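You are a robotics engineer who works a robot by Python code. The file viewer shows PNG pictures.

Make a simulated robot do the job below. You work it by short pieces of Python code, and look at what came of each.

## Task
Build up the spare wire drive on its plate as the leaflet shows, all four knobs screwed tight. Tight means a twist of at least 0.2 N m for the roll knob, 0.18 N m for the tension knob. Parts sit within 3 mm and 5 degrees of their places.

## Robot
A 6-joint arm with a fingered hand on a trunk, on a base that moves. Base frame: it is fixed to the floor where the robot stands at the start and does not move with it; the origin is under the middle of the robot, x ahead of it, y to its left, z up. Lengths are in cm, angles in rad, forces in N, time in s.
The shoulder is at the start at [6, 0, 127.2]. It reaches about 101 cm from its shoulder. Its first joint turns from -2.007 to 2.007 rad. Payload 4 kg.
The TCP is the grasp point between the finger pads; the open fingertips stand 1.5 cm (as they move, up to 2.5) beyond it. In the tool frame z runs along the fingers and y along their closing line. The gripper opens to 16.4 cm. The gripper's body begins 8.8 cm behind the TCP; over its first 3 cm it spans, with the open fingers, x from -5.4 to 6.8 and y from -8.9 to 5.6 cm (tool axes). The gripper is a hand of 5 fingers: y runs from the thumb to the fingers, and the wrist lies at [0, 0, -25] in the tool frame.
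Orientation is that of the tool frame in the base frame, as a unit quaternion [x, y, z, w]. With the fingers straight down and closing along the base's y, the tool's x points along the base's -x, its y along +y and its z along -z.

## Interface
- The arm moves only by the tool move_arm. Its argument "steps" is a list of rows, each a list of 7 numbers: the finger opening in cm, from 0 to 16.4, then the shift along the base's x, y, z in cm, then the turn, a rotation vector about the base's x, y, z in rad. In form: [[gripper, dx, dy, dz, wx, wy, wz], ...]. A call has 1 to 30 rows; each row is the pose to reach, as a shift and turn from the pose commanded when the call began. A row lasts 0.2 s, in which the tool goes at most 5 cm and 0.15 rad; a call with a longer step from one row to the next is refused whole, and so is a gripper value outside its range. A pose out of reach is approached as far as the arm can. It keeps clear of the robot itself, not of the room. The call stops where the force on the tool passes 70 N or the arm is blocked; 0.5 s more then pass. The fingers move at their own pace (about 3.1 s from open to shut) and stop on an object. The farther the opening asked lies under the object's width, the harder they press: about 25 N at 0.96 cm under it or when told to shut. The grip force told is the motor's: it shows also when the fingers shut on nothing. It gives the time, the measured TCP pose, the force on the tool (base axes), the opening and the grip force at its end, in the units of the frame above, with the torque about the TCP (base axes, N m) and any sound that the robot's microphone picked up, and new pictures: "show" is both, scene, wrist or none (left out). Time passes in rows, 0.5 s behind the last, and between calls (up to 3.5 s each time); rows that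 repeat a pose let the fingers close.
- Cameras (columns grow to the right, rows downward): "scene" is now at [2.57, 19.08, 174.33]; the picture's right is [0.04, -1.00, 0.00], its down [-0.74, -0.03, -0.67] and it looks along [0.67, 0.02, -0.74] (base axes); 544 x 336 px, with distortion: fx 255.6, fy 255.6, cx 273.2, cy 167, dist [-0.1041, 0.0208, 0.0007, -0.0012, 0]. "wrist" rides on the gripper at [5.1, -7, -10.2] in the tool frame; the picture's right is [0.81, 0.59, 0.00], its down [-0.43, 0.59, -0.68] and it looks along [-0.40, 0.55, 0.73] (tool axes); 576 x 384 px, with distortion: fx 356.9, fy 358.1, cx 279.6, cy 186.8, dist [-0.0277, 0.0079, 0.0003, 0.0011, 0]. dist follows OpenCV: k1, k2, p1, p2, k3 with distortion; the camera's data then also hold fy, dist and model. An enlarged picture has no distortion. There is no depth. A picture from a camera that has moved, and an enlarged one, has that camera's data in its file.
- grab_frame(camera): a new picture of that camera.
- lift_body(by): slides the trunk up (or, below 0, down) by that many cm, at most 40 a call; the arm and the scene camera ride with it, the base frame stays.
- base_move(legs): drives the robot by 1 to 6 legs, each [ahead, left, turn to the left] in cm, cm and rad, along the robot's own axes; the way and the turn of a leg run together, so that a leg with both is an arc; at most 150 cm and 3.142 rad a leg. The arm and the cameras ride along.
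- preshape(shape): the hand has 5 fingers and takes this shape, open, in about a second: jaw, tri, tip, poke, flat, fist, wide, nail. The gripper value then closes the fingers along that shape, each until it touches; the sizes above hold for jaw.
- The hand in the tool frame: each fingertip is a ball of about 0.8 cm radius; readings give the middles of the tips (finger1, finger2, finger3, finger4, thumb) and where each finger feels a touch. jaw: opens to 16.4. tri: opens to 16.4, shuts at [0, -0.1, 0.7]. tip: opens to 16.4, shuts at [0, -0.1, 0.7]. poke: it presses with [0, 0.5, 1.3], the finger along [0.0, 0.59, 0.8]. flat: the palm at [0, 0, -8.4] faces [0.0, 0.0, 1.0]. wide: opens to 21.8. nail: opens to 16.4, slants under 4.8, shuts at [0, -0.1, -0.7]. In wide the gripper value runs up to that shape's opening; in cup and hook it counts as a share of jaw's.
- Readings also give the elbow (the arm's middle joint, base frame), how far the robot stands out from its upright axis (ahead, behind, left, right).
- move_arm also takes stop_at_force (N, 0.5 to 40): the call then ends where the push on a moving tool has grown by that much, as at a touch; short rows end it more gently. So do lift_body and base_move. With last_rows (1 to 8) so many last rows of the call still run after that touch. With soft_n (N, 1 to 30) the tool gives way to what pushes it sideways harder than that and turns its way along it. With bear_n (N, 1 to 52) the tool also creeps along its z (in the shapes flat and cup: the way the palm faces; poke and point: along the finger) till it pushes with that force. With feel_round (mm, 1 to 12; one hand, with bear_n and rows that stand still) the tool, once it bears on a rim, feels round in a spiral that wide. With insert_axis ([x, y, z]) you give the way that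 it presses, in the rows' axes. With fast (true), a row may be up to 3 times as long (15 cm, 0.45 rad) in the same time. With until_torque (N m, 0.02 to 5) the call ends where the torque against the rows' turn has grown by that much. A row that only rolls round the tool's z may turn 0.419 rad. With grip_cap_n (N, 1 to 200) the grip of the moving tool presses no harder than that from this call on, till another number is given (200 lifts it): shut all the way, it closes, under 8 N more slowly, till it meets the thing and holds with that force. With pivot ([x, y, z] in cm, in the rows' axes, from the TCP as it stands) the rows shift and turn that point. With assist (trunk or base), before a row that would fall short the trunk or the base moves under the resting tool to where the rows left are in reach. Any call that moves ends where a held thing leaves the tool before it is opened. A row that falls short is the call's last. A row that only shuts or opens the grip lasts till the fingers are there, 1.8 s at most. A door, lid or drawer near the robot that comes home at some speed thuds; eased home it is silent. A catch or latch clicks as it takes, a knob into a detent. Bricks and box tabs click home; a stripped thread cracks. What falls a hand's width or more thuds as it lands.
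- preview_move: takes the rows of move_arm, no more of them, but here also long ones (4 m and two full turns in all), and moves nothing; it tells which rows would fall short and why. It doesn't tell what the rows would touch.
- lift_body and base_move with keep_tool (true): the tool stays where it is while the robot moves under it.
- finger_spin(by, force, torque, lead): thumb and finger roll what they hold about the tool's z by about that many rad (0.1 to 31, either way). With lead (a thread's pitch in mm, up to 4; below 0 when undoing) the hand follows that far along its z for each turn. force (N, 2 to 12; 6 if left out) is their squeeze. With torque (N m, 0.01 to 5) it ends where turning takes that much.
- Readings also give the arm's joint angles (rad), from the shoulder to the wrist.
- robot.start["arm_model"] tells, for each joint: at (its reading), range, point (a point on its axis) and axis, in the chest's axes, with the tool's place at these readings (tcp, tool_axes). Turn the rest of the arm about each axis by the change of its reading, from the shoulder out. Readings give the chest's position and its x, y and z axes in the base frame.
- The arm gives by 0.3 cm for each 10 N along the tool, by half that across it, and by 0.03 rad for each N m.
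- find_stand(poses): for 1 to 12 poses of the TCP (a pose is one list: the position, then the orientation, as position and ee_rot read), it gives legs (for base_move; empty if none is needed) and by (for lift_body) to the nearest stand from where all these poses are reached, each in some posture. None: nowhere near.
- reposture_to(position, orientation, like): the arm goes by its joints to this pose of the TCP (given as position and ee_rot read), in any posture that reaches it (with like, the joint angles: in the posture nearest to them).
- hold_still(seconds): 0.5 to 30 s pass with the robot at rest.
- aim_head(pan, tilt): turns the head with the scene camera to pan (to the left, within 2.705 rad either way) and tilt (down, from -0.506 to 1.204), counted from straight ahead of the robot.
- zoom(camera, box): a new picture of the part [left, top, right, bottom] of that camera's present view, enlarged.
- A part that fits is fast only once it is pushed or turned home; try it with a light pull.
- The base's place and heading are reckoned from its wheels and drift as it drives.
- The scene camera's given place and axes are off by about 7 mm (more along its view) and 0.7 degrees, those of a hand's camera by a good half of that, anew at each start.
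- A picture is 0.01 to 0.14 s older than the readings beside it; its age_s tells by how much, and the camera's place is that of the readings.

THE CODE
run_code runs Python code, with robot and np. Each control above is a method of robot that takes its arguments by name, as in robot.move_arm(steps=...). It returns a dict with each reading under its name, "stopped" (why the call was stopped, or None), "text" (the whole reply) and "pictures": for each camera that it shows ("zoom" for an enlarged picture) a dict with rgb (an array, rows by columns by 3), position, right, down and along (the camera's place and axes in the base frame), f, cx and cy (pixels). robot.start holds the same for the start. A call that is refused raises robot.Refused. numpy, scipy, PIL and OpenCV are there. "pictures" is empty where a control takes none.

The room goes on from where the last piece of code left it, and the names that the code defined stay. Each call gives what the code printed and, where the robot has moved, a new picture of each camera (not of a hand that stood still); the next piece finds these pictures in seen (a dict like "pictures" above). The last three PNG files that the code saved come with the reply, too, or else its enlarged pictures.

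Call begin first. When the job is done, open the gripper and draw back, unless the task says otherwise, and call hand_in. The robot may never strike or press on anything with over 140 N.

Request:
begin()

```text
The code runs in /workdir/runs/start0.
time_s: 0.0
position: [44.79, 14.21, 110.45]
ee_rot: [0.0, 1.0, 0.0, -0.001]
force: [-0.4, 0.4, -0.3]
wrist_torque: [-0.01, 0.0, 0.01]
width: 16.39
gripper_force: 0.1
shape: jaw
fingertips: [[8.54, -2.84, 0.67], [5.29, 7.27, 0.67], [-5.27, 7.38, 0.7], [-8.48, -2.82, 0.72], [0.0, -8.98, 0.71]]
joint angles: [-0.347, 0.168, 0.0, 2.187, 0.0, 0.787, -1.225]
elbow: [15.16, 3.28, 161.51]
trunk travel left (down, up): [-80.0, 19.0]
robot x, y, heading: [-0.12, -0.24, -0.0]
stands out: [54.5, 30.8, 30.8, 30.8]
chest position: [0.06, 0.22, 127.09]
chest axes: [[1.0, 0.0, -0.0009], [0.0, 1.0, -0.0013], [0.0009, 0.0013, 1.0]]
head pan, tilt: [0.037, 0.84]
at 0 s; pictures: scene, wrist
```

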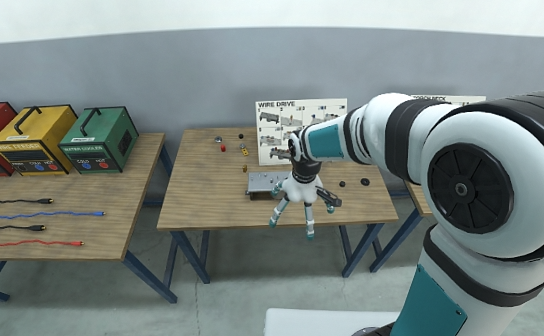

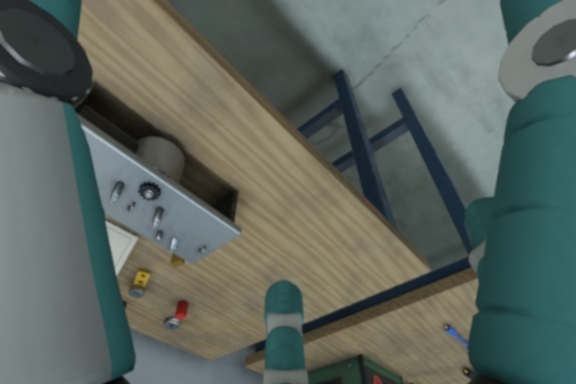

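```python
import numpy as np, cv2, json
from PIL import Image
print({k:(v if k not in('pictures',) else None) for k,v in robot.start.items()})
def save(p,name):
    Image.fromarray(np.asarray(p['rgb']).astype(np.uint8)).save(name)
r=robot.zoom(camera='scene',box=[190,85,390,210])
print({k:v for k,v in r['pictures']['zoom'].items() if k!='rgb'}, r['pictures']['zoom']['rgb'].shape)
```

```text
{'stopped': None, 'text': 'time_s: 0.0\nposition: [44.79, 14.21, 110.45]\nee_rot: [0.0, 1.0, 0.0, -0.001]\nforce: [-0.4, 0.4, -0.3]\nwrist_torque: [-0.01, 0.0, 0.01]\nwidth: 16.39\ngripper_force: 0.1\nshape: jaw\nfingertips: [[8.54, -2.84, 0.67], [5.29, 7.27, 0.67], [-5.27, 7.38, 0.7], [-8.48, -2.82, 0.72], [0.0, -8.98, 0.71]]\njoint angles: [-0.347, 0.168, 0.0, 2.187, 0.0, 0.787, -1.225]\nelbow: [15.16, 3.28, 161.51]\ntrunk travel left (down, up): [-80.0, 19.0]\nrobot x, y, heading: [-0.12, -0.24, -0.0]\nstands out: [54.5, 30.8, 30.8, 30.8]\nchest position: [0.06, 0.22, 127.09]\nchest axes: [[1.0, 0.0, -0.0009], [0.0, 1.0, -0.0013], [0.0009, 0.0013, 1.0]]\nhead pan, tilt: [0.037, 0.84]', 'time_s': 0.0, 'position': [44.79, 14.21, 110.45], 'ee_rot': [0.0, 1.0, 0.0, -0.001], 'force': [-0.4, 0.4, -0.3], 'wrist_torque': [-0.01, 0.0, 0.01], 'width': 16.39, 'gripper_force': 0.1, 'shape': 'jaw', 'fingertips': [[8.54, -2.84, 0.67], [5.29, 7.27, 0.67], [-5.27, 7.38, 0.7], [-8.48, -2.82, 0.72], [0.0, -8.98, 0.71]], 'joint angles': [-0.347, 0.168, 0.0, 2.187, 0.0, 0.787, -1.225], 'elbow': [15.16, 3.28, 161.51], 'trunk travel left (down, up)': [-80.0, 19.0], 'robot x, y, heading': [-0.12, -0.24, -0.0], 'stands out': [54.5, 30.8, 30.8, 30.8], 'chest position': [0.06, 0.22, 127.09], 'chest axes': [[1.0, 0.0, -0.0009], [0.0, 1.0, -0.0013], [0.0009, 0.0013, 1.0]], 'head pan, tilt': [0.037, 0.84], 'pictures':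 None, 'arm_model': {'at': [-0.34662, 0.16773, 0.0, 2.1862, 0.00035, 0.78767, -1.22452], 'range': [[-1.95477, 1.95477], [-0.31416, 2.70526], [0.0, 0.0], [0.03491, 2.56563], [-2.86234, 2.86234], [-1.41372, 1.41372], [-3.00197, 3.00197]], 'point': [[5.89, -0.15, -9.96], [5.88, -0.17, 0.04], [7.54, 0.42, 10.48], [15.0, 3.09, 34.18], [26.22, 7.15, 27.83], [44.56, 13.79, 8.47], [44.56, 13.8, 1.47]], 'axis': [[0.0009, 0.0013, -1.0], [-0.3396, 0.9406, 0.0009], [0.0, 0.0, 0.0], [-0.3396, 0.9406, 0.0009], [0.6672, 0.2416, -0.7046], [-0.3394, 0.9406, 0.0011], [0.0009, 0.0015, -1.0]], 'slides': [False, False, False, False, False, False, False], 'tcp': [44.58, 13.83, -16.54], 'tool_axes': [[-1.0, 0.0, -0.0009], [0.0, 1.0, 0.0015], [0.0009, 0.0015, -1.0]]}}
{'position': array([  2.57,  19.08, 174.33]), 'right': array([ 0.0365, -0.9993,  0.0013]), 'down': array([-0.7444, -0.028 , -0.6671]), 'along': array([ 0.6667,  0.0234, -0.745 ]), 'f': 659.6, 'cx': 225.3, 'cy': 219.0, 'age_s': 0.019} (333, 544, 3)
at 0 s; pictures: 002_zoom.png
```

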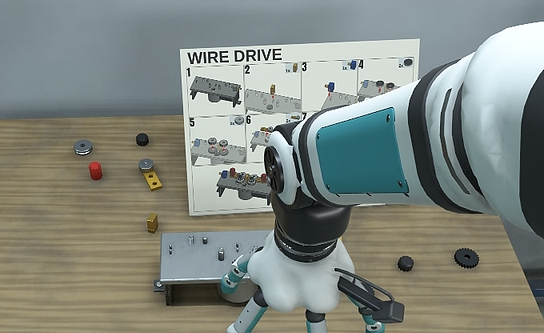

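```python
from scipy.spatial.transform import Rotation as Rot
np.set_printoptions(precision=3,suppress=True)
S={'last':robot.start}
def brief(r):
    ks=['stopped','time_s','position','ee_rot','force','wrist_torque','width','gripper_force','joint angles']
    print({k:r.get(k) for k in ks})
def upd(r):
    if 'position' in r: S['last']=r
    return r
S['cmd_p']=np.array(robot.start['position']); S['cmd_R']=Rot.from_quat(robot.start['ee_rot'])
steps=[[16.4,-0.5*i,-4.5*i,0.5*i,0,0,0] for i in range(1,13)]
print(robot.preview_move(steps=steps)['text'])
r=upd(robot.move_arm(steps=steps)); print(r['text'])
r=robot.zoom(camera='scene',box=[245,90,355,170])
r=robot.zoom(camera='scene',box=[200,110,390,210])
```

```text
every row is in reach
fingertips at the last pose, as now bent (base frame): [[30.2, -42.8, 115.9], [33.4, -32.7, 115.9], [44.0, -32.7, 115.9], [47.2, -42.8, 115.9], [38.7, -49.0, 115.9]]
time_s: 3.5
position: [38.79, -39.89, 116.72]
ee_rot: [0.0, 1.0, 0.001, -0.001]
force: [0.0, -0.8, -0.6]
wrist_torque: [0.01, -0.02, 0.01]
width: 16.39
gripper_force: 0.0
shape: jaw
fingertips: [[8.54, -2.84, 0.67], [5.29, 7.27, 0.67], [-5.27, 7.38, 0.7], [-8.48, -2.82, 0.72], [0.0, -8.98, 0.71]]
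joint angles: [0.881, 0.325, 0.0, 1.791, -0.002, 1.026, -2.45]
elbow: [15.46, -11.49, 159.25]
joints allow a turn about the tool's z of: [5.411, -0.524]
trunk travel left (down, up): [-80.0, 19.0]
robot x, y, heading: [-0.12, -0.24, -0.0]
stands out: [48.6, 30.8, 30.8, 49.7]
chest position: [0.03, -0.01, 127.24]
chest axes: [[1.0, 0.0, -0.0008], [0.0, 1.0, 0.0005], [0.0008, -0.0005, 1.0]]
head pan, tilt: [0.037, 0.84]
at 4 s; pictures: scene, wrist, 005_zoom.png, 006_zoom.png
```

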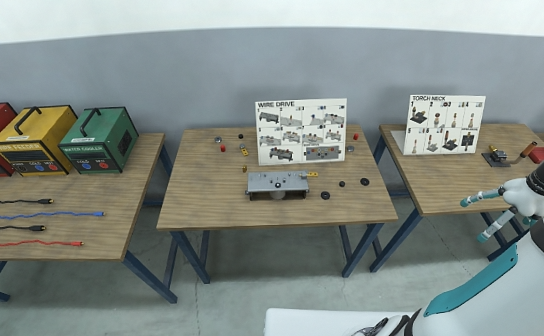

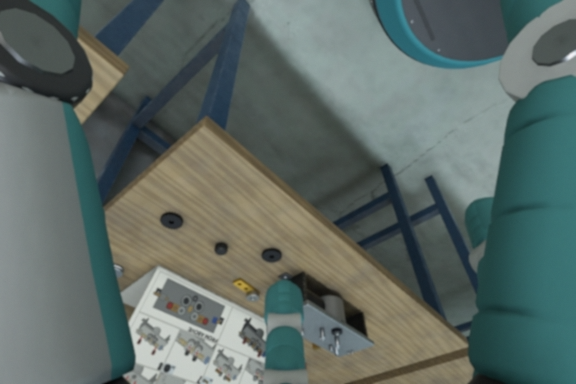

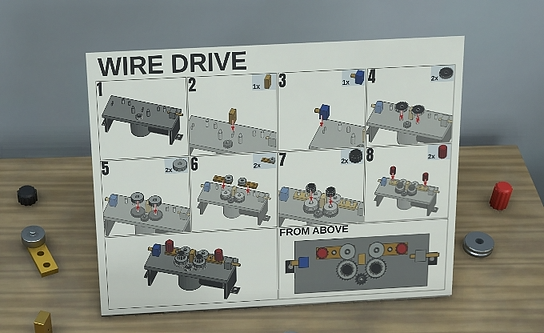

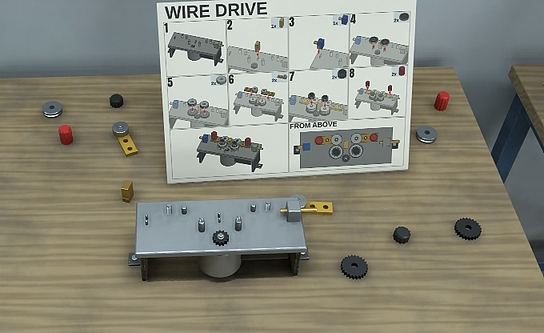

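```python
r=robot.zoom(camera='scene',box=[255,102,305,137]); save(r['pictures']['zoom'],'a.png')
r=robot.zoom(camera='scene',box=[200,120,290,180]); save(r['pictures']['zoom'],'b.png')
r=robot.zoom(camera='scene',box=[290,125,390,205]); save(r['pictures']['zoom'],'c.png')
```

```text
at 4 s; pictures: a.png, b.png, c.png
```

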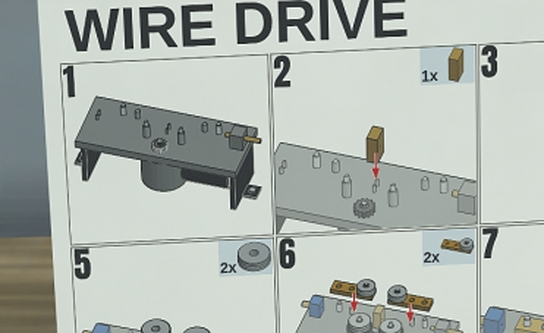

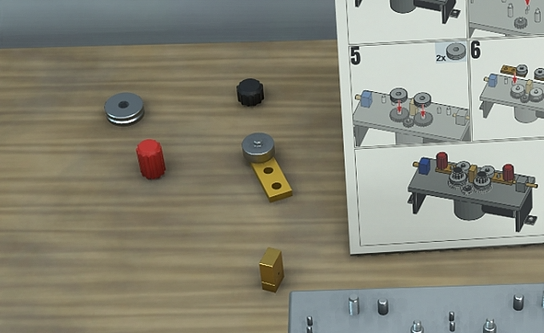

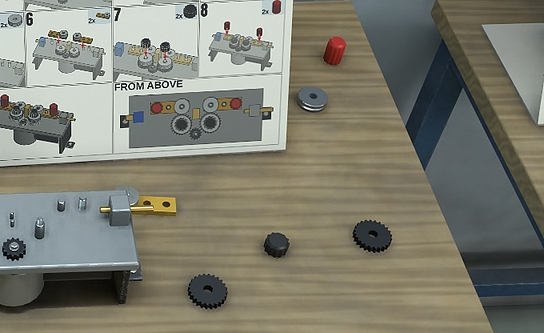

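```python
print({k:v for k,v in seen['scene'].items() if k!='rgb'})
print({k:v for k,v in seen['wrist'].items() if k!='rgb'})
def camK(p):
    K=np.array([[p['f'],0,p['cx']],[0,p.get('fy',p['f']),p['cy']],[0,0,1.]])
    d=np.array(p.get('dist',[0,0,0,0,0]),float)
    return K,d
def camR(p): return np.array([p['right'],p['down'],p['along']],float).T
def ray(p,uv):
    K,d=camK(p)
    n=cv2.undistortPointsIter(np.array([[uv]],float),K,d,None,None,(cv2.TERM_CRITERIA_COUNT|cv2.TERM_CRITERIA_EPS,50,1e-9))[0,0]
    v=camR(p)@np.array([n[0],n[1],1.]); return np.array(p['position'],float),v/np.linalg.norm(v)
def onz(p,uv,z):
    o,v=ray(p,uv); return o+v*(z-o[2])/v[2]
def proj(p,P):
    K,d=camK(p); P=np.atleast_2d(np.array(P,float)); q=(P-np.array(p['position']))@camR(p)
    return cv2.projectPoints(q.reshape(-1,1,3),np.zeros(3),np.zeros(3),K,d)[0].reshape(-1,2)
def tri(obs):
    A=np.zeros((3,3));b=np.zeros(3); rs=[]
    for p,uv in obs:
        o,v=ray(p,uv);M=np.eye(3)-np.outer(v,v);A+=M;b+=M@o; rs.append((M,o))
    P=np.linalg.solve(A,b); return P,[float(np.linalg.norm(M@(P-o))) for M,o in rs]
sc0=seen['scene']; w1=seen['wrist']; w0=robot.start['pictures']['wrist']
print(tri([(sc0,(365,181.5)),(w1,(171,220))]))
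print(tri([(sc0,(325,195.5)),(w1,(272,255))]))
print(tri([(sc0,(398,218)),(w1,(205,117))]))
print(tri([(sc0,(223,148)),(w0,(182,311))]))
print(tri([(sc0,(277,185)),(w0,(149,190))]))
```

```text
{'position': array([  2.55,  18.77, 174.37]), 'right': array([ 0.036, -0.999, -0.001]), 'down': array([-0.744, -0.027, -0.667]), 'along': array([ 0.667,  0.025, -0.745]), 'f': 255.6, 'cx': 273.2, 'cy': 167.0, 'fy': 255.6, 'dist': array([-0.104,  0.021,  0.001, -0.001,  0.   ]), 'model': 'radial', 'age_s': 0.023}
{'position': array([ 33.87, -46.84, 126.99]), 'right': array([-0.809,  0.588,  0.001]), 'down': array([0.433, 0.595, 0.677]), 'along': array([ 0.397,  0.549, -0.736]), 'f': 356.9, 'cx': 279.6, 'cy': 186.8, 'fy': 358.1, 'dist': array([-0.028,  0.008,  0.   ,  0.001,  0.   ]), 'model': 'radial', 'age_s': 0.045}
(array([ 75.984, -20.425,  84.873]), [0.4883862005456792, 0.4883862005456904])
(array([68.194, -1.363, 84.206]), [0.5401737998091453, 0.540173799809147])
(array([ 57.856, -31.32 ,  83.211]), [0.26655977092341326, 0.2665597709234167])
(array([92.275, 46.974, 86.929]), [0.21245741974169255, 0.21245741974169477])
(array([65.66 , 19.517, 93.436]), [0.21516609907266157, 0.21516609907264736])
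at 4 s; pictures: none, as the robot has not moved
```

```python
r=upd(robot.move_arm(steps=[[16.4,-1*i,0,2.5*i,0,0,0] for i in range(1,5)])); brief(r)
r=upd(robot.base_move(legs=[[17,10,0]])); print(r['text'])
r=upd(robot.aim_head(pan=-0.1,tilt=0.95))
```

```text
{'stopped': None, 'time_s': 4.9, 'position': [34.59, -40.09, 126.74], 'ee_rot': [0.0, 1.0, 0.001, -0.001], 'force': [0.6, -0.1, -0.1], 'wrist_torque': [-0.01, 0.01, -0.03], 'width': 16.39, 'gripper_force': 0.1, 'joint angles': [0.951, 0.166, 0.0, 1.74, -0.002, 1.236, -2.52]}
time_s: 7.0
position: [51.53, -29.74, 126.61]
ee_rot: [0.0, 1.0, 0.0, -0.001]
force: [0.7, -0.3, -0.3]
wrist_torque: [0.0, 0.01, 0.0]
width: 16.39
gripper_force: 0.1
shape: jaw
fingertips: [[8.54, -2.84, 0.67], [5.29, 7.27, 0.67], [-5.27, 7.38, 0.7], [-8.48, -2.82, 0.72], [0.0, -8.98, 0.71]]
joint angles: [0.949, 0.166, 0.0, 1.74, -0.002, 1.236, -2.52]
elbow: [28.42, 2.33, 161.16]
trunk travel left (down, up): [-80.0, 19.0]
robot x, y, heading: [16.88, 10.22, 0.002]
stands out: [44.4, 33.6, 30.8, 49.9]
chest position: [17.12, 10.27, 127.13]
chest axes: [[1.0, -0.0006, -0.0008], [0.0006, 1.0, 0.0002], [0.0008, -0.0002, 1.0]]
head pan, tilt: [0.037, 0.84]
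at 8 s; pictures: scene, wrist
```

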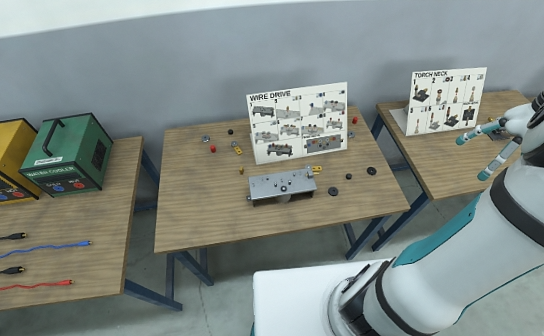

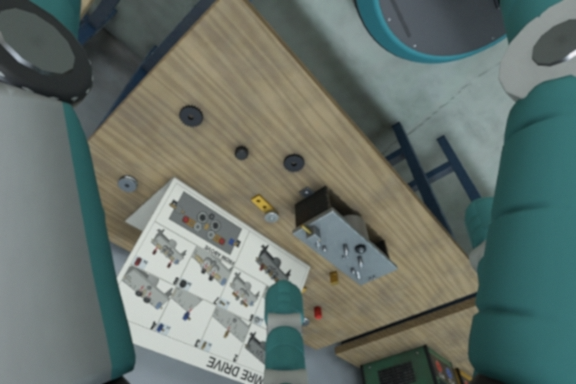

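```python
sc1=seen['scene']; w2=seen['wrist']
def zz(cam,box,name=None,scale=1):
    p=robot.zoom(camera=cam,box=[float(b) for b in box])['pictures']['zoom']
    if name:
        im=Image.fromarray(p['rgb'].astype(np.uint8))
        if scale!=1: im=im.resize((int(im.width*scale),int(im.height*scale)),Image.BICUBIC)
        im.save(name)
    return p
zz('scene',[295,92,350,132],'a.png',2)
zz('scene',[248,118,305,166],'b.png',2)
zz('scene',[295,115,352,160],'c.png',2);
```

```text
at 8 s; pictures: a.png, b.png, c.png
```

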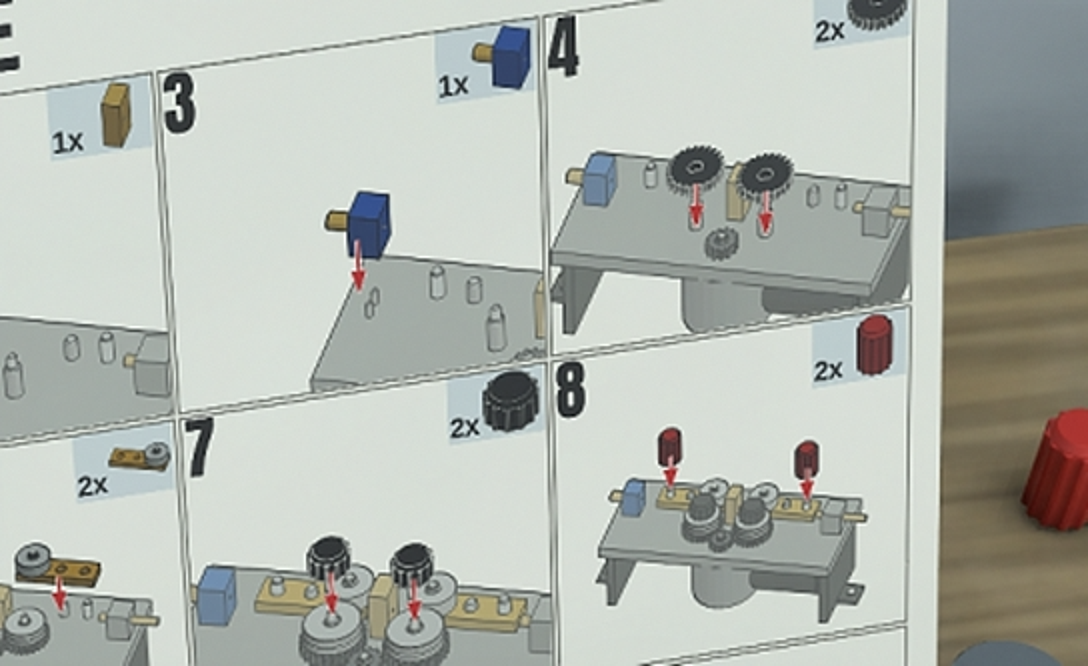

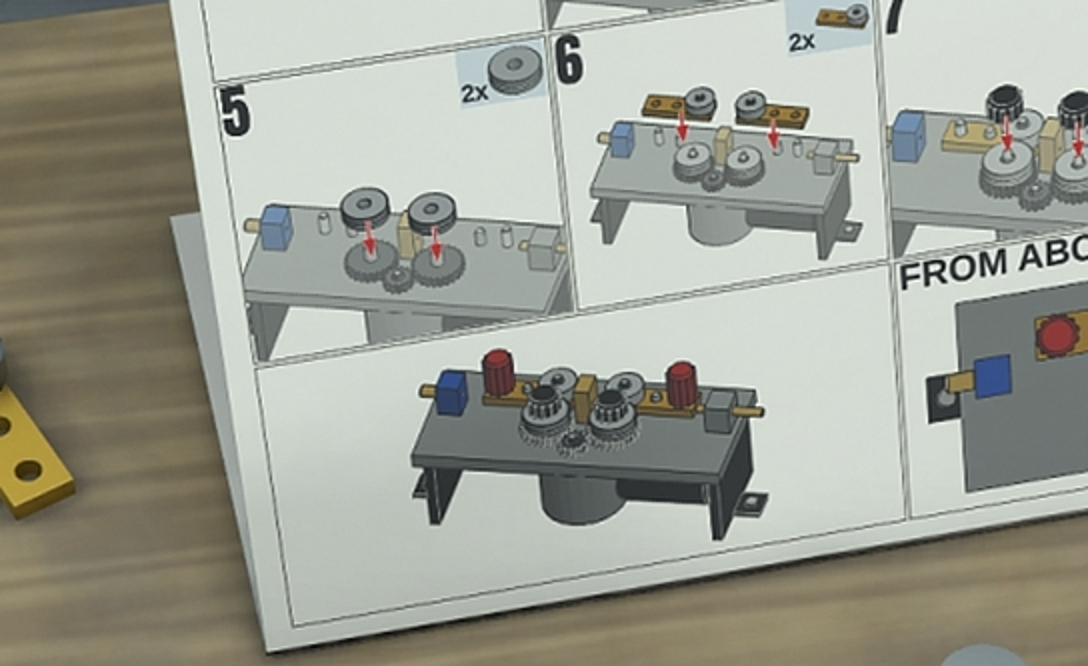

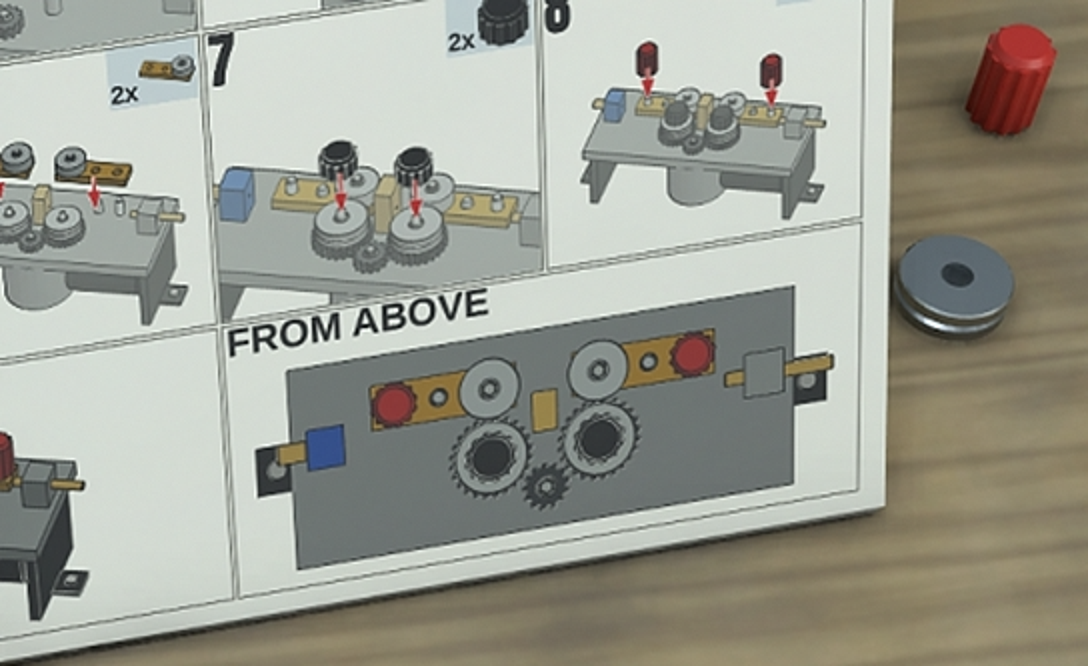

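```python
zz('scene',[240,155,330,212],'a.png',2)
zz('scene',[370,60,544,200],'b.png',2)
zz('wrist',[90,100,400,384],'c.png',2);
print(tri([(sc0,(256,100)),(sc1,(247.5,94))]), tri([(sc0,(346,98)),(sc1,(346.5,82))]))
print(tri([(w2,(175,178)),(sc1,(347,149))]), tri([(w2,(310,272)),(sc1,(256,164))]))
```

```text
(array([ 96.895,  29.75 , 111.999]), [0.10412828414348224, 0.10412828414348178]) (array([102.629, -10.471, 110.624]), [0.014011993249793568, 0.014011993249803288])
(array([ 88.291, -12.406,  85.7  ]), [0.5885775122701394, 0.5885775122701269]) (array([84.254, 28.854, 85.503]), [0.6745421866008449, 0.6745421866008198])
at 8 s; pictures: a.png, b.png, c.png
```

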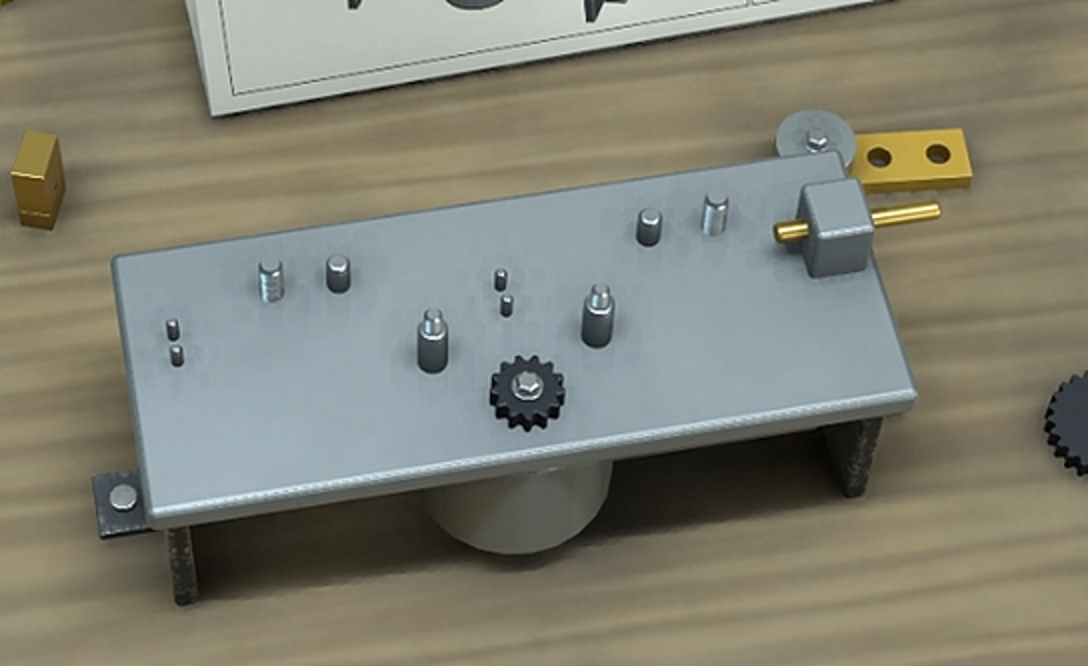

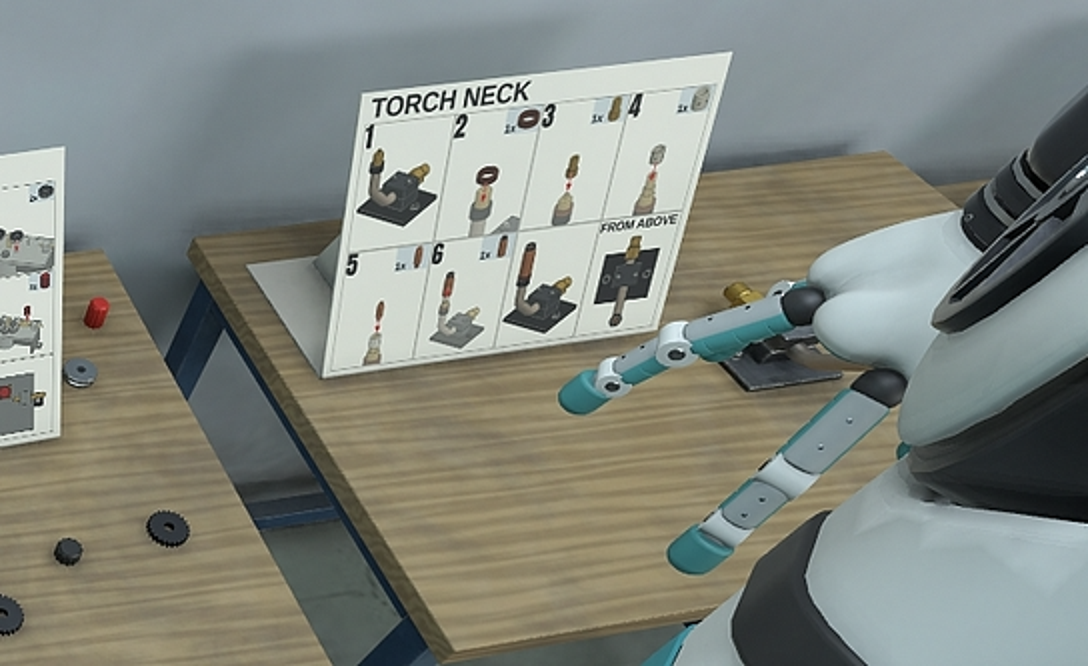

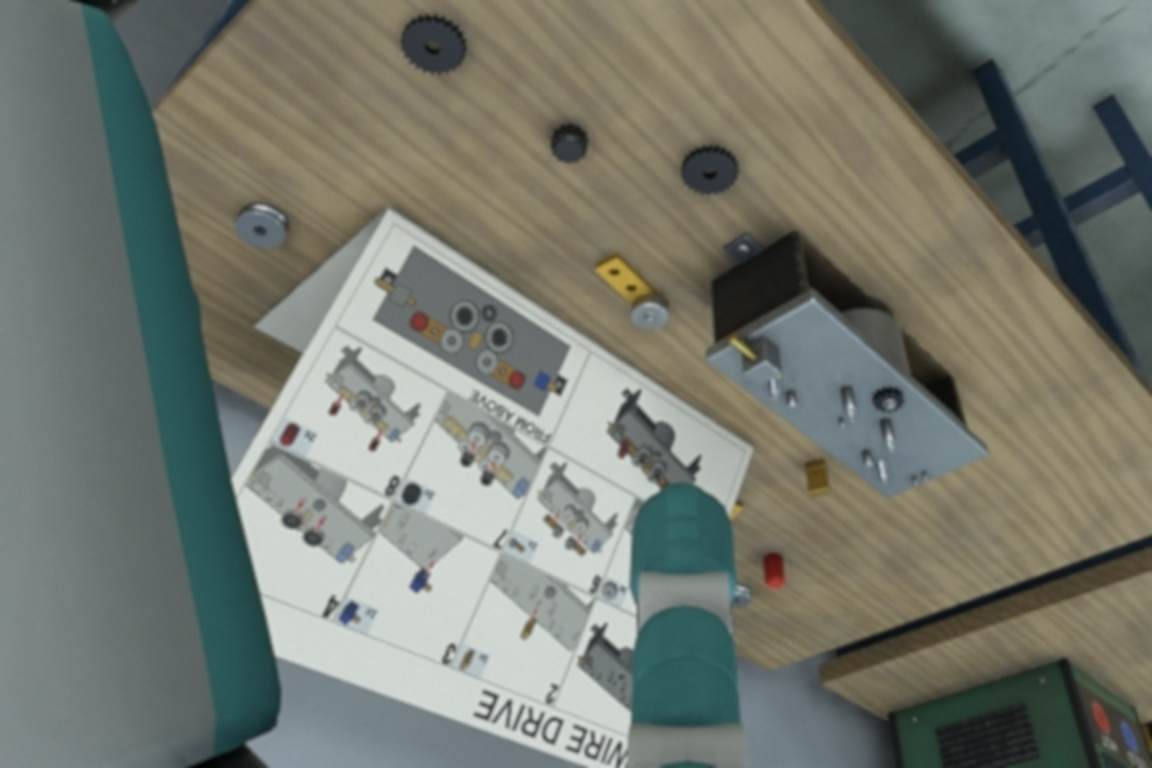

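```python
def P(): return np.array(S['last']['position'],float)
def Q(): return Rot.from_quat(S['last']['ee_rot'])
S['g']=16.4
RD=Rot.from_quat([0,1,0,0])
def Ry(a): return Rot.from_rotvec([0,0,a])*RD   # hand down, yawed by a about base z
def rows_to(dp,dw,g,sp=4.0,sw=0.12,n=None):
    dp=np.array(dp,float);dw=np.array(dw,float)
    if n is None: n=max(1,int(np.ceil(np.linalg.norm(dp)/sp)),int(np.ceil(np.linalg.norm(dw)/sw)))
    return [[float(g)]+list(map(float,dp*i/n))+list(map(float,dw*i/n)) for i in range(1,n+1)]
def rel(dp=(0,0,0),dw=(0,0,0),g=None,sp=4.0,sw=0.12,hold=0,**kw):
    if g is not None: S['g']=g
    rows=rows_to(dp,dw,S['g'],sp,sw)
    rows+= [rows[-1]]*hold
    assert len(rows)<=30,len(rows)
    r=upd(robot.move_arm(steps=rows,**kw))
    if r['stopped']: print('STOPPED',r['stopped'])
    return r
def goto(p=None,R=None,g=None,sp=4.0,sw=0.12,check=True,**kw):
    dp=np.zeros(3) if p is None else np.array(p,float)-P()
    dw=np.zeros(3) if R is None else (R*Q().inv()).as_rotvec()
    if check:
        t=robot.preview_move(steps=rows_to(dp,dw,S['g'] if g is None else g,sp,sw))['text']
        if not t.startswith('every row is in reach'): print(t); raise RuntimeError('reach')
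    return rel(dp,dw,g,sp,sw,**kw)
def grab(cam='wrist'): return robot.grab_frame(camera=cam)['pictures'][cam]
r=goto([70,-8,126.6]); brief(r)
r=goto([82,5,124]); brief(r)
```

```text
{'stopped': None, 'time_s': 10.7, 'position': [69.92, -8.2, 126.63], 'ee_rot': [0.001, 1.0, 0.0, -0.001], 'force': [0.1, -0.3, -0.2], 'wrist_torque': [0.02, 0.0, 0.01], 'width': 16.39, 'gripper_force': 0.1, 'joint angles': [0.374, 0.201, 0.0, 1.698, -0.002, 1.244, -1.943]}
{'stopped': None, 'time_s': 12.3, 'position': [81.7, 5.09, 124.06], 'ee_rot': [0.001, 1.0, 0.0, -0.001], 'force': [-0.2, -0.1, 0.5], 'wrist_torque': [-0.01, 0.0, -0.01], 'width': 16.39, 'gripper_force': 0.1, 'joint angles': [0.087, 0.459, 0.0, 1.405, -0.002, 1.278, -1.658]}
at 12 s; pictures: scene, wrist
```

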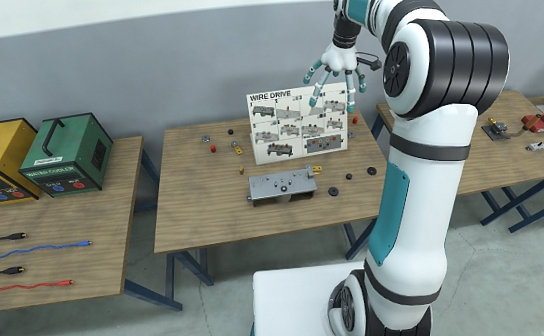

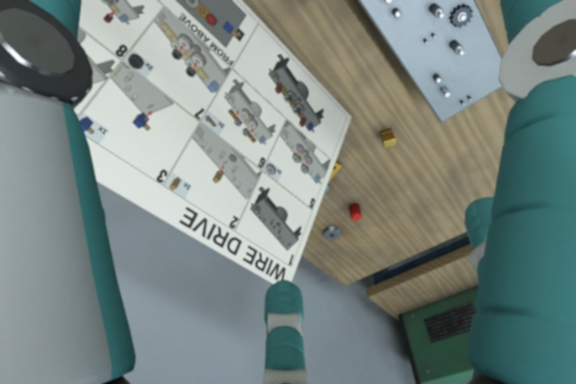

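```python
w3=seen['wrist']
for uv in [(164,129),(155,254),(409,211),(353,107)]: print(uv,onz(sc1,uv,84.5))
print(tri([(sc1,(164,129)),(w3,(346,284))]))
ims=[]
for pan,tilt in [(1.0,0.7),(2.0,0.7),(-1.1,0.6),(-2.2,0.7)]:
    r=upd(robot.aim_head(pan=pan,tilt=tilt)); ims.append(r['pictures']['scene']['rgb'])
Image.fromarray(np.vstack([np.hstack(ims[:2]),np.hstack(ims[2:])]).astype(np.uint8)).save('a.png')
r=upd(robot.aim_head(pan=-0.1,tilt=0.95))
```

```text
(164, 129) [109.919  72.506  84.5  ]
(155, 254) [48.476 66.919 84.5  ]
(409, 211) [ 55.428 -29.304  84.5  ]
(353, 107) [116.08  -23.838  84.5  ]
(array([110.199,  72.659,  83.93 ]), [0.21896000455206338, 0.21896000455205838])
at 23 s; pictures: scene, wrist, a.png
```

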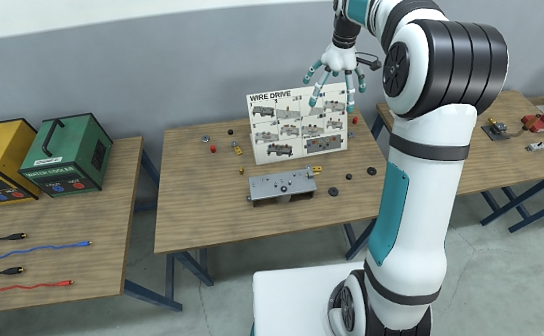

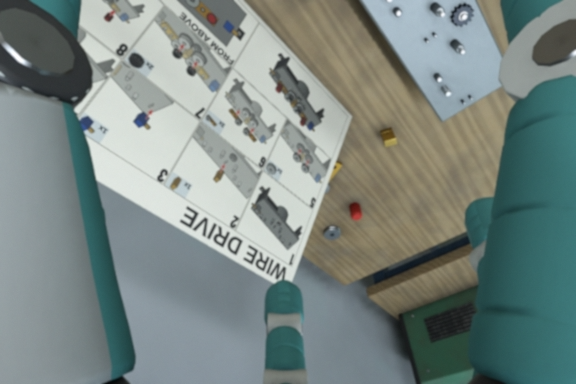

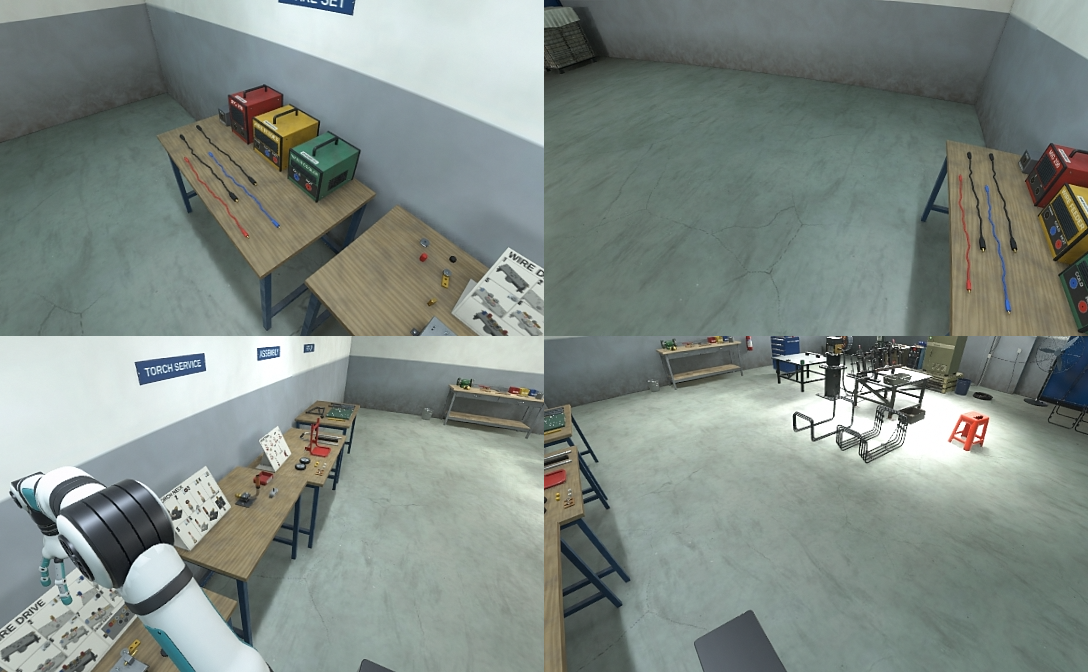

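```python
Rt=Rot.from_rotvec([0,-0.5,0])*Ry(0.9)
print(Rt.apply([0,0,1]), Rt.apply([-0.4,0.55,0.73]), Rt.apply([5.1,-7,-10.2]))
r=goto([85,-15,125],Rt); brief(r)
r=goto([99,-17,124],Rt,stop_at_force=8); brief(r)
```

```text
[ 0.479  0.    -0.878] [ 0.19   0.655 -0.728] [-2.86  -8.346 10.06 ]
would fall short: row 9 (row 9: joint 6 at its end (1 is at the shoulder); short by 0.9 cm and 0.052 rad; another posture of the arm reaches the last pose; with assist the robot looks for a place from which the rows are in reach)
fingertips at the last pose, as now bent (base frame): [[82.9, -23.4, 122.9], [77.7, -14.5, 120.1], [83.5, -6.2, 123.3], [92.2, -10.0, 128.0], [91.8, -20.5, 127.8]]
Traceback (most recent call last):
  File "code10", line 4, in <module>
    r=goto([85,-15,125],Rt); brief(r)
  File "code8", line 24, in goto
    if not t.startswith('every row is in reach'): print(t); raise RuntimeError('reach')
                                                            ^^^^^^^^^^^^^^^^^^^^^^^^^^^
RuntimeError: reach
at 23 s; pictures: scene, wrist
```

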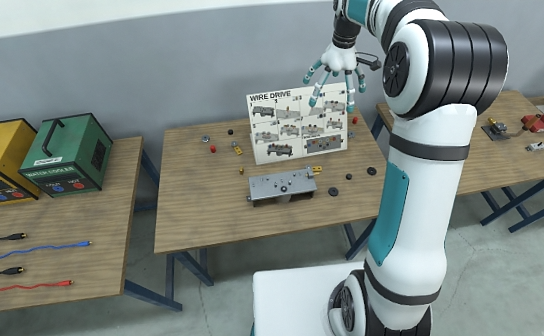

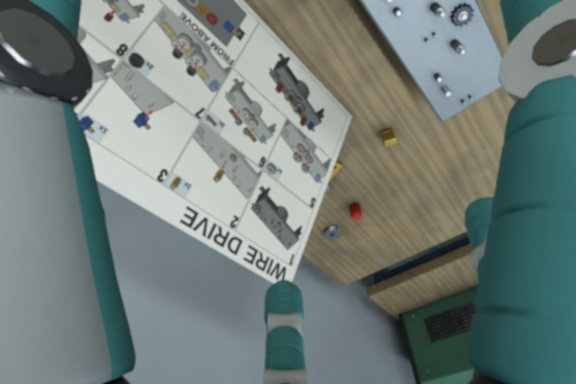

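```python
Rt=Rot.from_rotvec([0,-0.5,0])*Ry(0.7)
r=goto([85,-15,125],Rt); brief(r)
r=goto([99,-17,124],Rt,stop_at_force=8); brief(r)
```

```text
{'stopped': None, 'time_s': 25.5, 'position': [85.37, -14.96, 125.0], 'ee_rot': [-0.332, 0.91, -0.086, 0.232], 'force': [0.6, 1.0, -0.5], 'wrist_torque': [0.03, 0.02, -0.01], 'width': 16.39, 'gripper_force': 0.2, 'joint angles': [0.463, 0.391, 0.0, 1.559, 0.312, 0.761, -2.913]}
{'stopped': None, 'time_s': 31.5, 'position': [99.03, -17.21, 123.64], 'ee_rot': [-0.332, 0.91, -0.086, 0.232], 'force': [0.1, -0.4, 0.2], 'wrist_torque': [-0.01, -0.02, 0.02], 'width': 16.39, 'gripper_force': 0.1, 'joint angles': [0.405, 0.84, 0.0, 0.878, 0.227, 0.969, -2.761]}
at 32 s; pictures: scene, wrist
```

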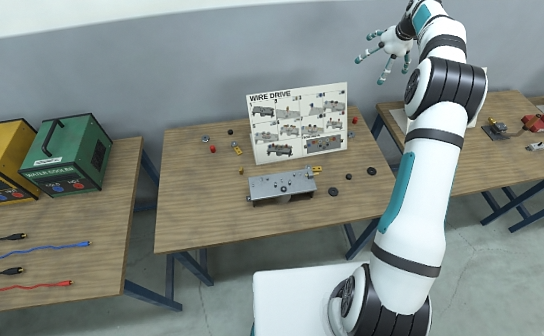

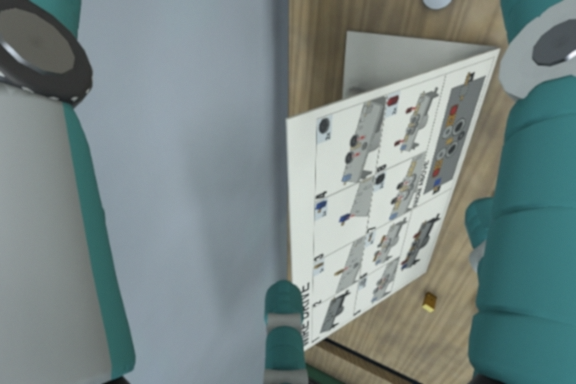

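```python
w4=seen['wrist']
print(onz(sc1,(254,273),117),onz(sc1,(350,262),117))
print(tri([(w4,(287,119)),(sc1,(346.5,82))]), onz(w4,(347,31),84.5), onz(w4,(290,10),84.5), onz(w4,(500,49),84.5))
r=upd(robot.base_move(legs=[[8,0,0]],keep_tool=True)); brief(r); print(r['robot x, y, heading'])
r=goto([105,-24,122],Rt,stop_at_force=5); brief(r)
```

```text
[ 31.697  30.749 117.   ] [ 31.734   9.773 117.   ]
(array([104.658, -10.841, 109.901]), [0.7387141206989867, 0.7387141206989727]) [109.447  -9.559  84.5  ] [118.25  -10.448  84.5  ] [ 91.01  -11.848  84.5  ]
{'stopped': None, 'time_s': 33.9, 'position': [98.94, -17.26, 123.64], 'ee_rot': [-0.33, 0.911, -0.084, 0.234], 'force': [-0.8, -0.2, 0.2], 'wrist_torque': [0.01, 0.0, -0.01], 'width': 16.39, 'gripper_force': 0.1, 'joint angles': [0.457, 0.578, 0.0, 1.309, 0.3, 0.819, -2.883]}
[25.0, 10.37, -0.003]
{'stopped': None, 'time_s': 38.2, 'position': [104.94, -24.18, 121.8], 'ee_rot': [-0.329, 0.911, -0.084, 0.234], 'force': [-1.3, -0.3, -0.3], 'wrist_torque': [-0.01, 0.01, -0.02], 'width': 16.39, 'gripper_force': 0.1, 'joint angles': [0.506, 0.899, 0.0, 0.82, 0.286, 0.993, -2.88]}
at 38 s; pictures: scene, wrist
```

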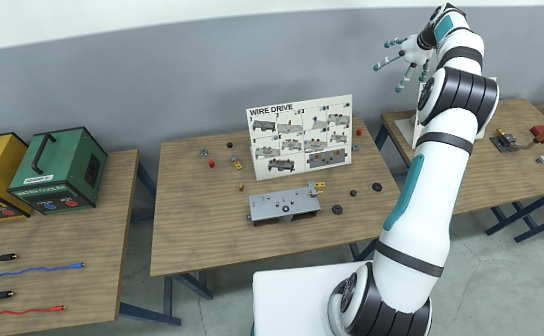

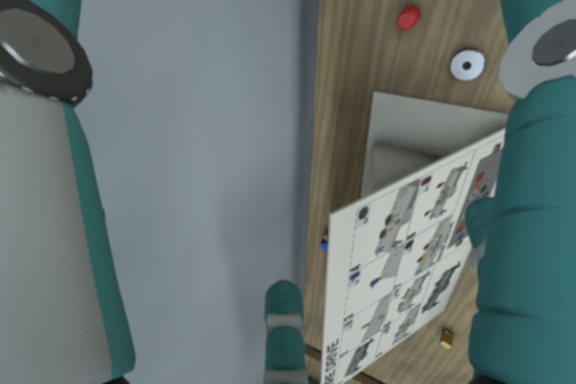

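```python
w5=seen['wrist']; sc2=seen['scene']
print(onz(w5,(325,243),85.5), onz(w5,(373,92),84.5), onz(w5,(320,5),84.5), onz(w5,(305,345),84.5))
print(tri([(w4,(287,119)),(w5,(330,213))]), tri([(w4,(347,31)),(w5,(373,92))]))
zz('wrist',[270,180,390,290],'a.png',1.5)
zz('scene',[90,100,270,220],'b.png',2)
r=upd(robot.aim_head(pan=1.0,tilt=0.7)); sL=r['pictures']['scene']
zz('scene',[100,40,340,190],'c.png',2)
```

```text
[111.15   23.216  85.5  ] [109.747  -9.926  84.5  ] [119.282 -19.343  84.5  ] [110.046  71.312  84.5  ]
(array([106.087,  -9.127, 108.309]), [0.006069784406184138, 0.0060697844061851575]) (array([110.217,  -8.716,  82.016]), [0.01844514718127173, 0.01844514718128888])
at 40 s; pictures: scene, wrist, a.png, b.png, c.png
```

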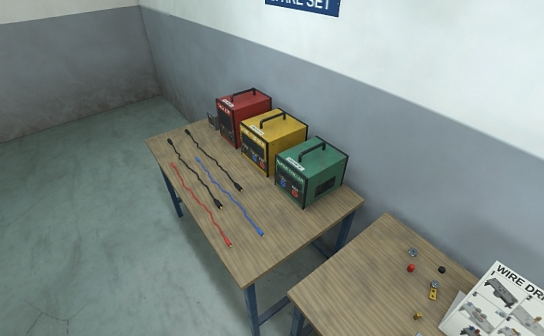

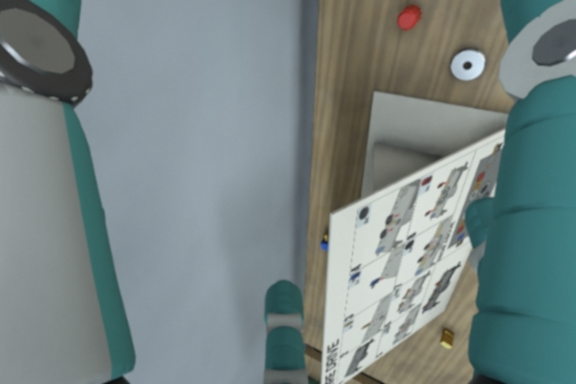

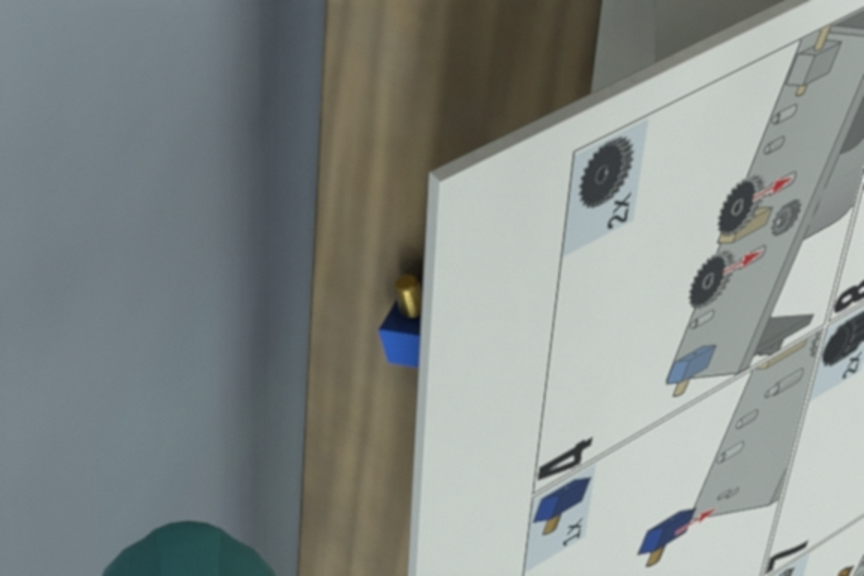

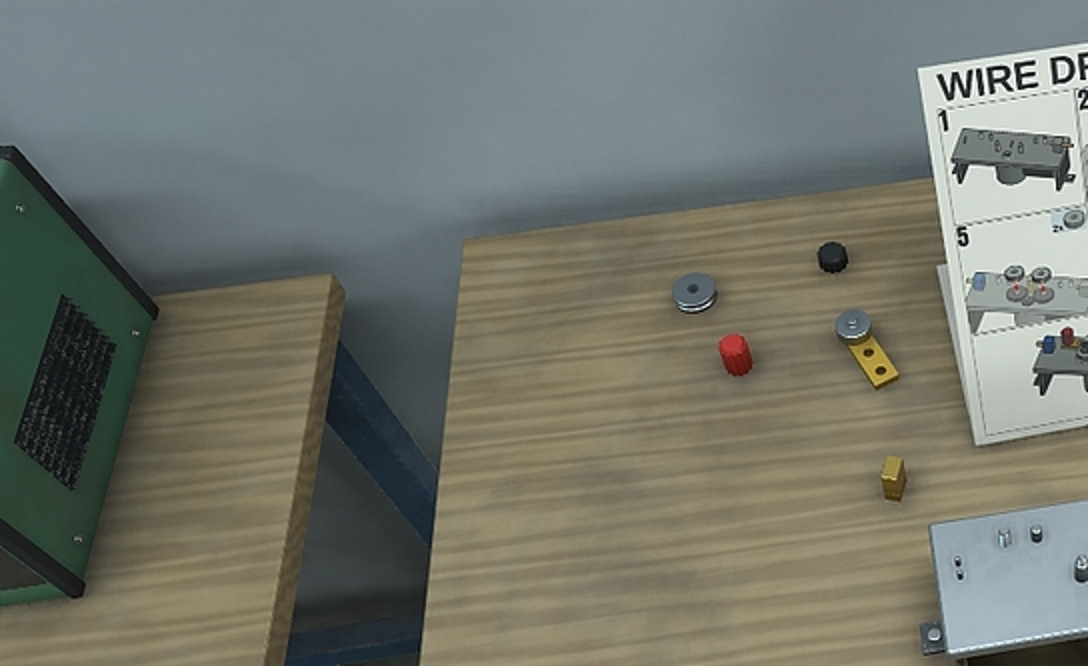

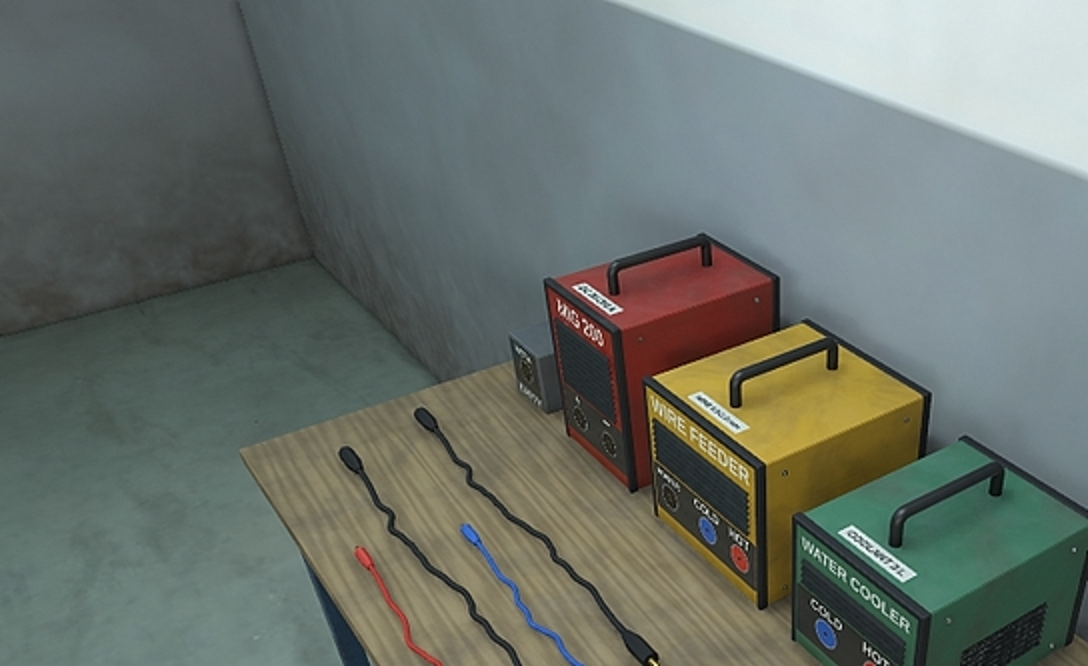

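```python
r=goto([85,-15,125],Rt)
r=goto([70,-12,120],Ry(0)); brief(r)
r=upd(robot.aim_head(pan=0.0,tilt=0.6)); s3=r['pictures']['scene']
def paint(p,cols,r0,r1):
    g=p['rgb'].astype(float).mean(2); out=[]
    for c in cols:
        d=-np.diff(g[r0:r1,c-1:c+2].mean(1)); i=int(np.argmax(d)); w=np.clip(d[max(i-2,0):i+3],0,None); ii=np.arange(max(i-2,0),max(i-2,0)+len(w))
        out.append((c,r0+(w*ii).sum()/w.sum()+0.5))
    return out
def plane(p,pts):
    V=np.array([ray(p,u)[1] for u in pts]); n=np.linalg.svd(V)[2][-1]; return n,n@np.array(p['position']),np.abs(V@n).max()
a=plane(sc0,paint(sc0,range(60,500,20),10,60)); b=plane(s3,paint(s3,range(40,280,15),30,130))
print(a,b)
for y in (-20,23,70):
    A=np.array([[a[0][0],a[0][2]],[b[0][0],b[0][2]]]); print(y,np.linalg.solve(A,[a[1]-a[0][1]*y,b[1]-b[0][1]*y]))
print(onz(sL,(161,95),0),onz(sL,(190,120),0))
```

```text
{'stopped': None, 'time_s': 44.0, 'position': [70.05, -12.34, 119.96], 'ee_rot': [-0.003, 1.0, 0.002, 0.011], 'force': [-0.3, -0.1, -0.5], 'wrist_torque': [0.02, -0.03, -0.01], 'width': 16.39, 'gripper_force': 0.1, 'joint angles': [0.532, 0.11, 0.0, 1.988, 0.017, 1.028, -2.119]}
(array([-0.317, -0.024, -0.948]), np.float64(-166.59105206624582), np.float64(0.0001493862421292664)) (array([-0.155, -0.337, -0.929]), np.float64(-178.06438999443048), np.float64(0.16317279847642407))
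-20 [-135.504  221.502]
23 [-49.177 191.551]
70 [ 45.179 158.814]
[ 82.102 471.546   0.   ] [ 95.864 360.019   0.   ]
at 46 s; pictures: scene, wrist
```

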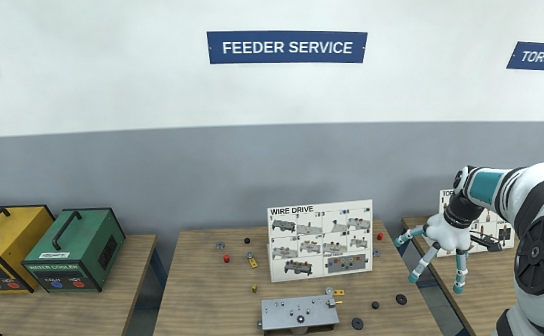

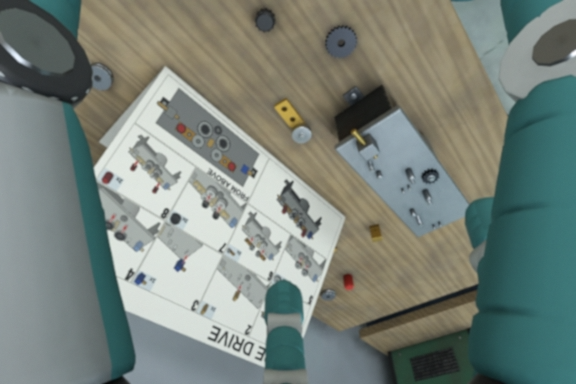

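```python
b=plane(s3,paint(s3,range(40,520,20),100,150))
print(b)
for y in (-20,23,70):
    A=np.array([[a[0][0],a[0][2]],[b[0][0],b[0][2]]]); print(y,np.linalg.solve(A,[a[1]-a[0][1]*y,b[1]-b[0][1]*y]))
r=goto([66,-8,112],Ry(0))
r=upd(robot.aim_head(pan=-0.4,tilt=0.95))
ims=[];ims2=[]
for sh,g in [('tip',4.0),('tri',4.0),('nail',4.0),('jaw',4.0)]:
    r=upd(robot.preshape(shape=sh)); r=rel(g=g,hold=1); print(sh,r['width'],r['fingertips'])
    ims.append(grab('wrist')['rgb'])
    s=grab('scene'); c=proj(s,P()+[0,0,5])[0]
    ims2.append(zz('scene',[c[0]-65,c[1]-45,c[0]+65,c[1]+45])['rgb'])
def grid(ims,name,nc=2):
    h=max(i.shape[0] for i in ims);w=max(i.shape[1] for i in ims);nr=(len(ims)+nc-1)//nc
    G=np.zeros((h*nr,w*nc,3),np.uint8)
    for k,i in enumerate(ims): G[(k//nc)*h:(k//nc)*h+i.shape[0],(k%nc)*w:(k%nc)*w+i.shape[1]]=i
    Image.fromarray(G).save(name)
grid(ims,'a.png');grid(ims2,'b.png')
```

```text
(array([0.421, 0.028, 0.907]), np.float64(172.90429973389476), np.float64(0.00022140711279188883))
-20 [116.209 137.371]
23 [114.523 136.837]
70 [112.68  136.253]
tip 4.04 [[11.11, -3.69, -0.83], [1.56, 2.14, 0.67], [-1.56, 2.24, 0.68], [-11.1, -3.55, -0.91], [0.06, -2.76, 0.62]]
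tri 3.96 [[11.11, -3.69, -0.83], [1.64, 2.14, 0.57], [-1.56, 2.25, 0.66], [-11.1, -3.55, -0.91], [-0.03, -2.8, 0.7]]
nail 4.05 [[10.95, -3.63, -0.83], [1.74, 2.24, -0.81], [-1.58, 2.23, -0.79], [-11.15, -3.6, -0.96], [-0.02, -2.82, -0.76]]
jaw 4.1 [[2.6, -0.94, 0.62], [1.67, 2.22, 0.55], [-1.63, 2.12, 0.56], [-2.65, -0.84, 0.59], [0.05, -2.66, 0.57]]
at 64 s; pictures: scene, wrist, a.png, b.png
```

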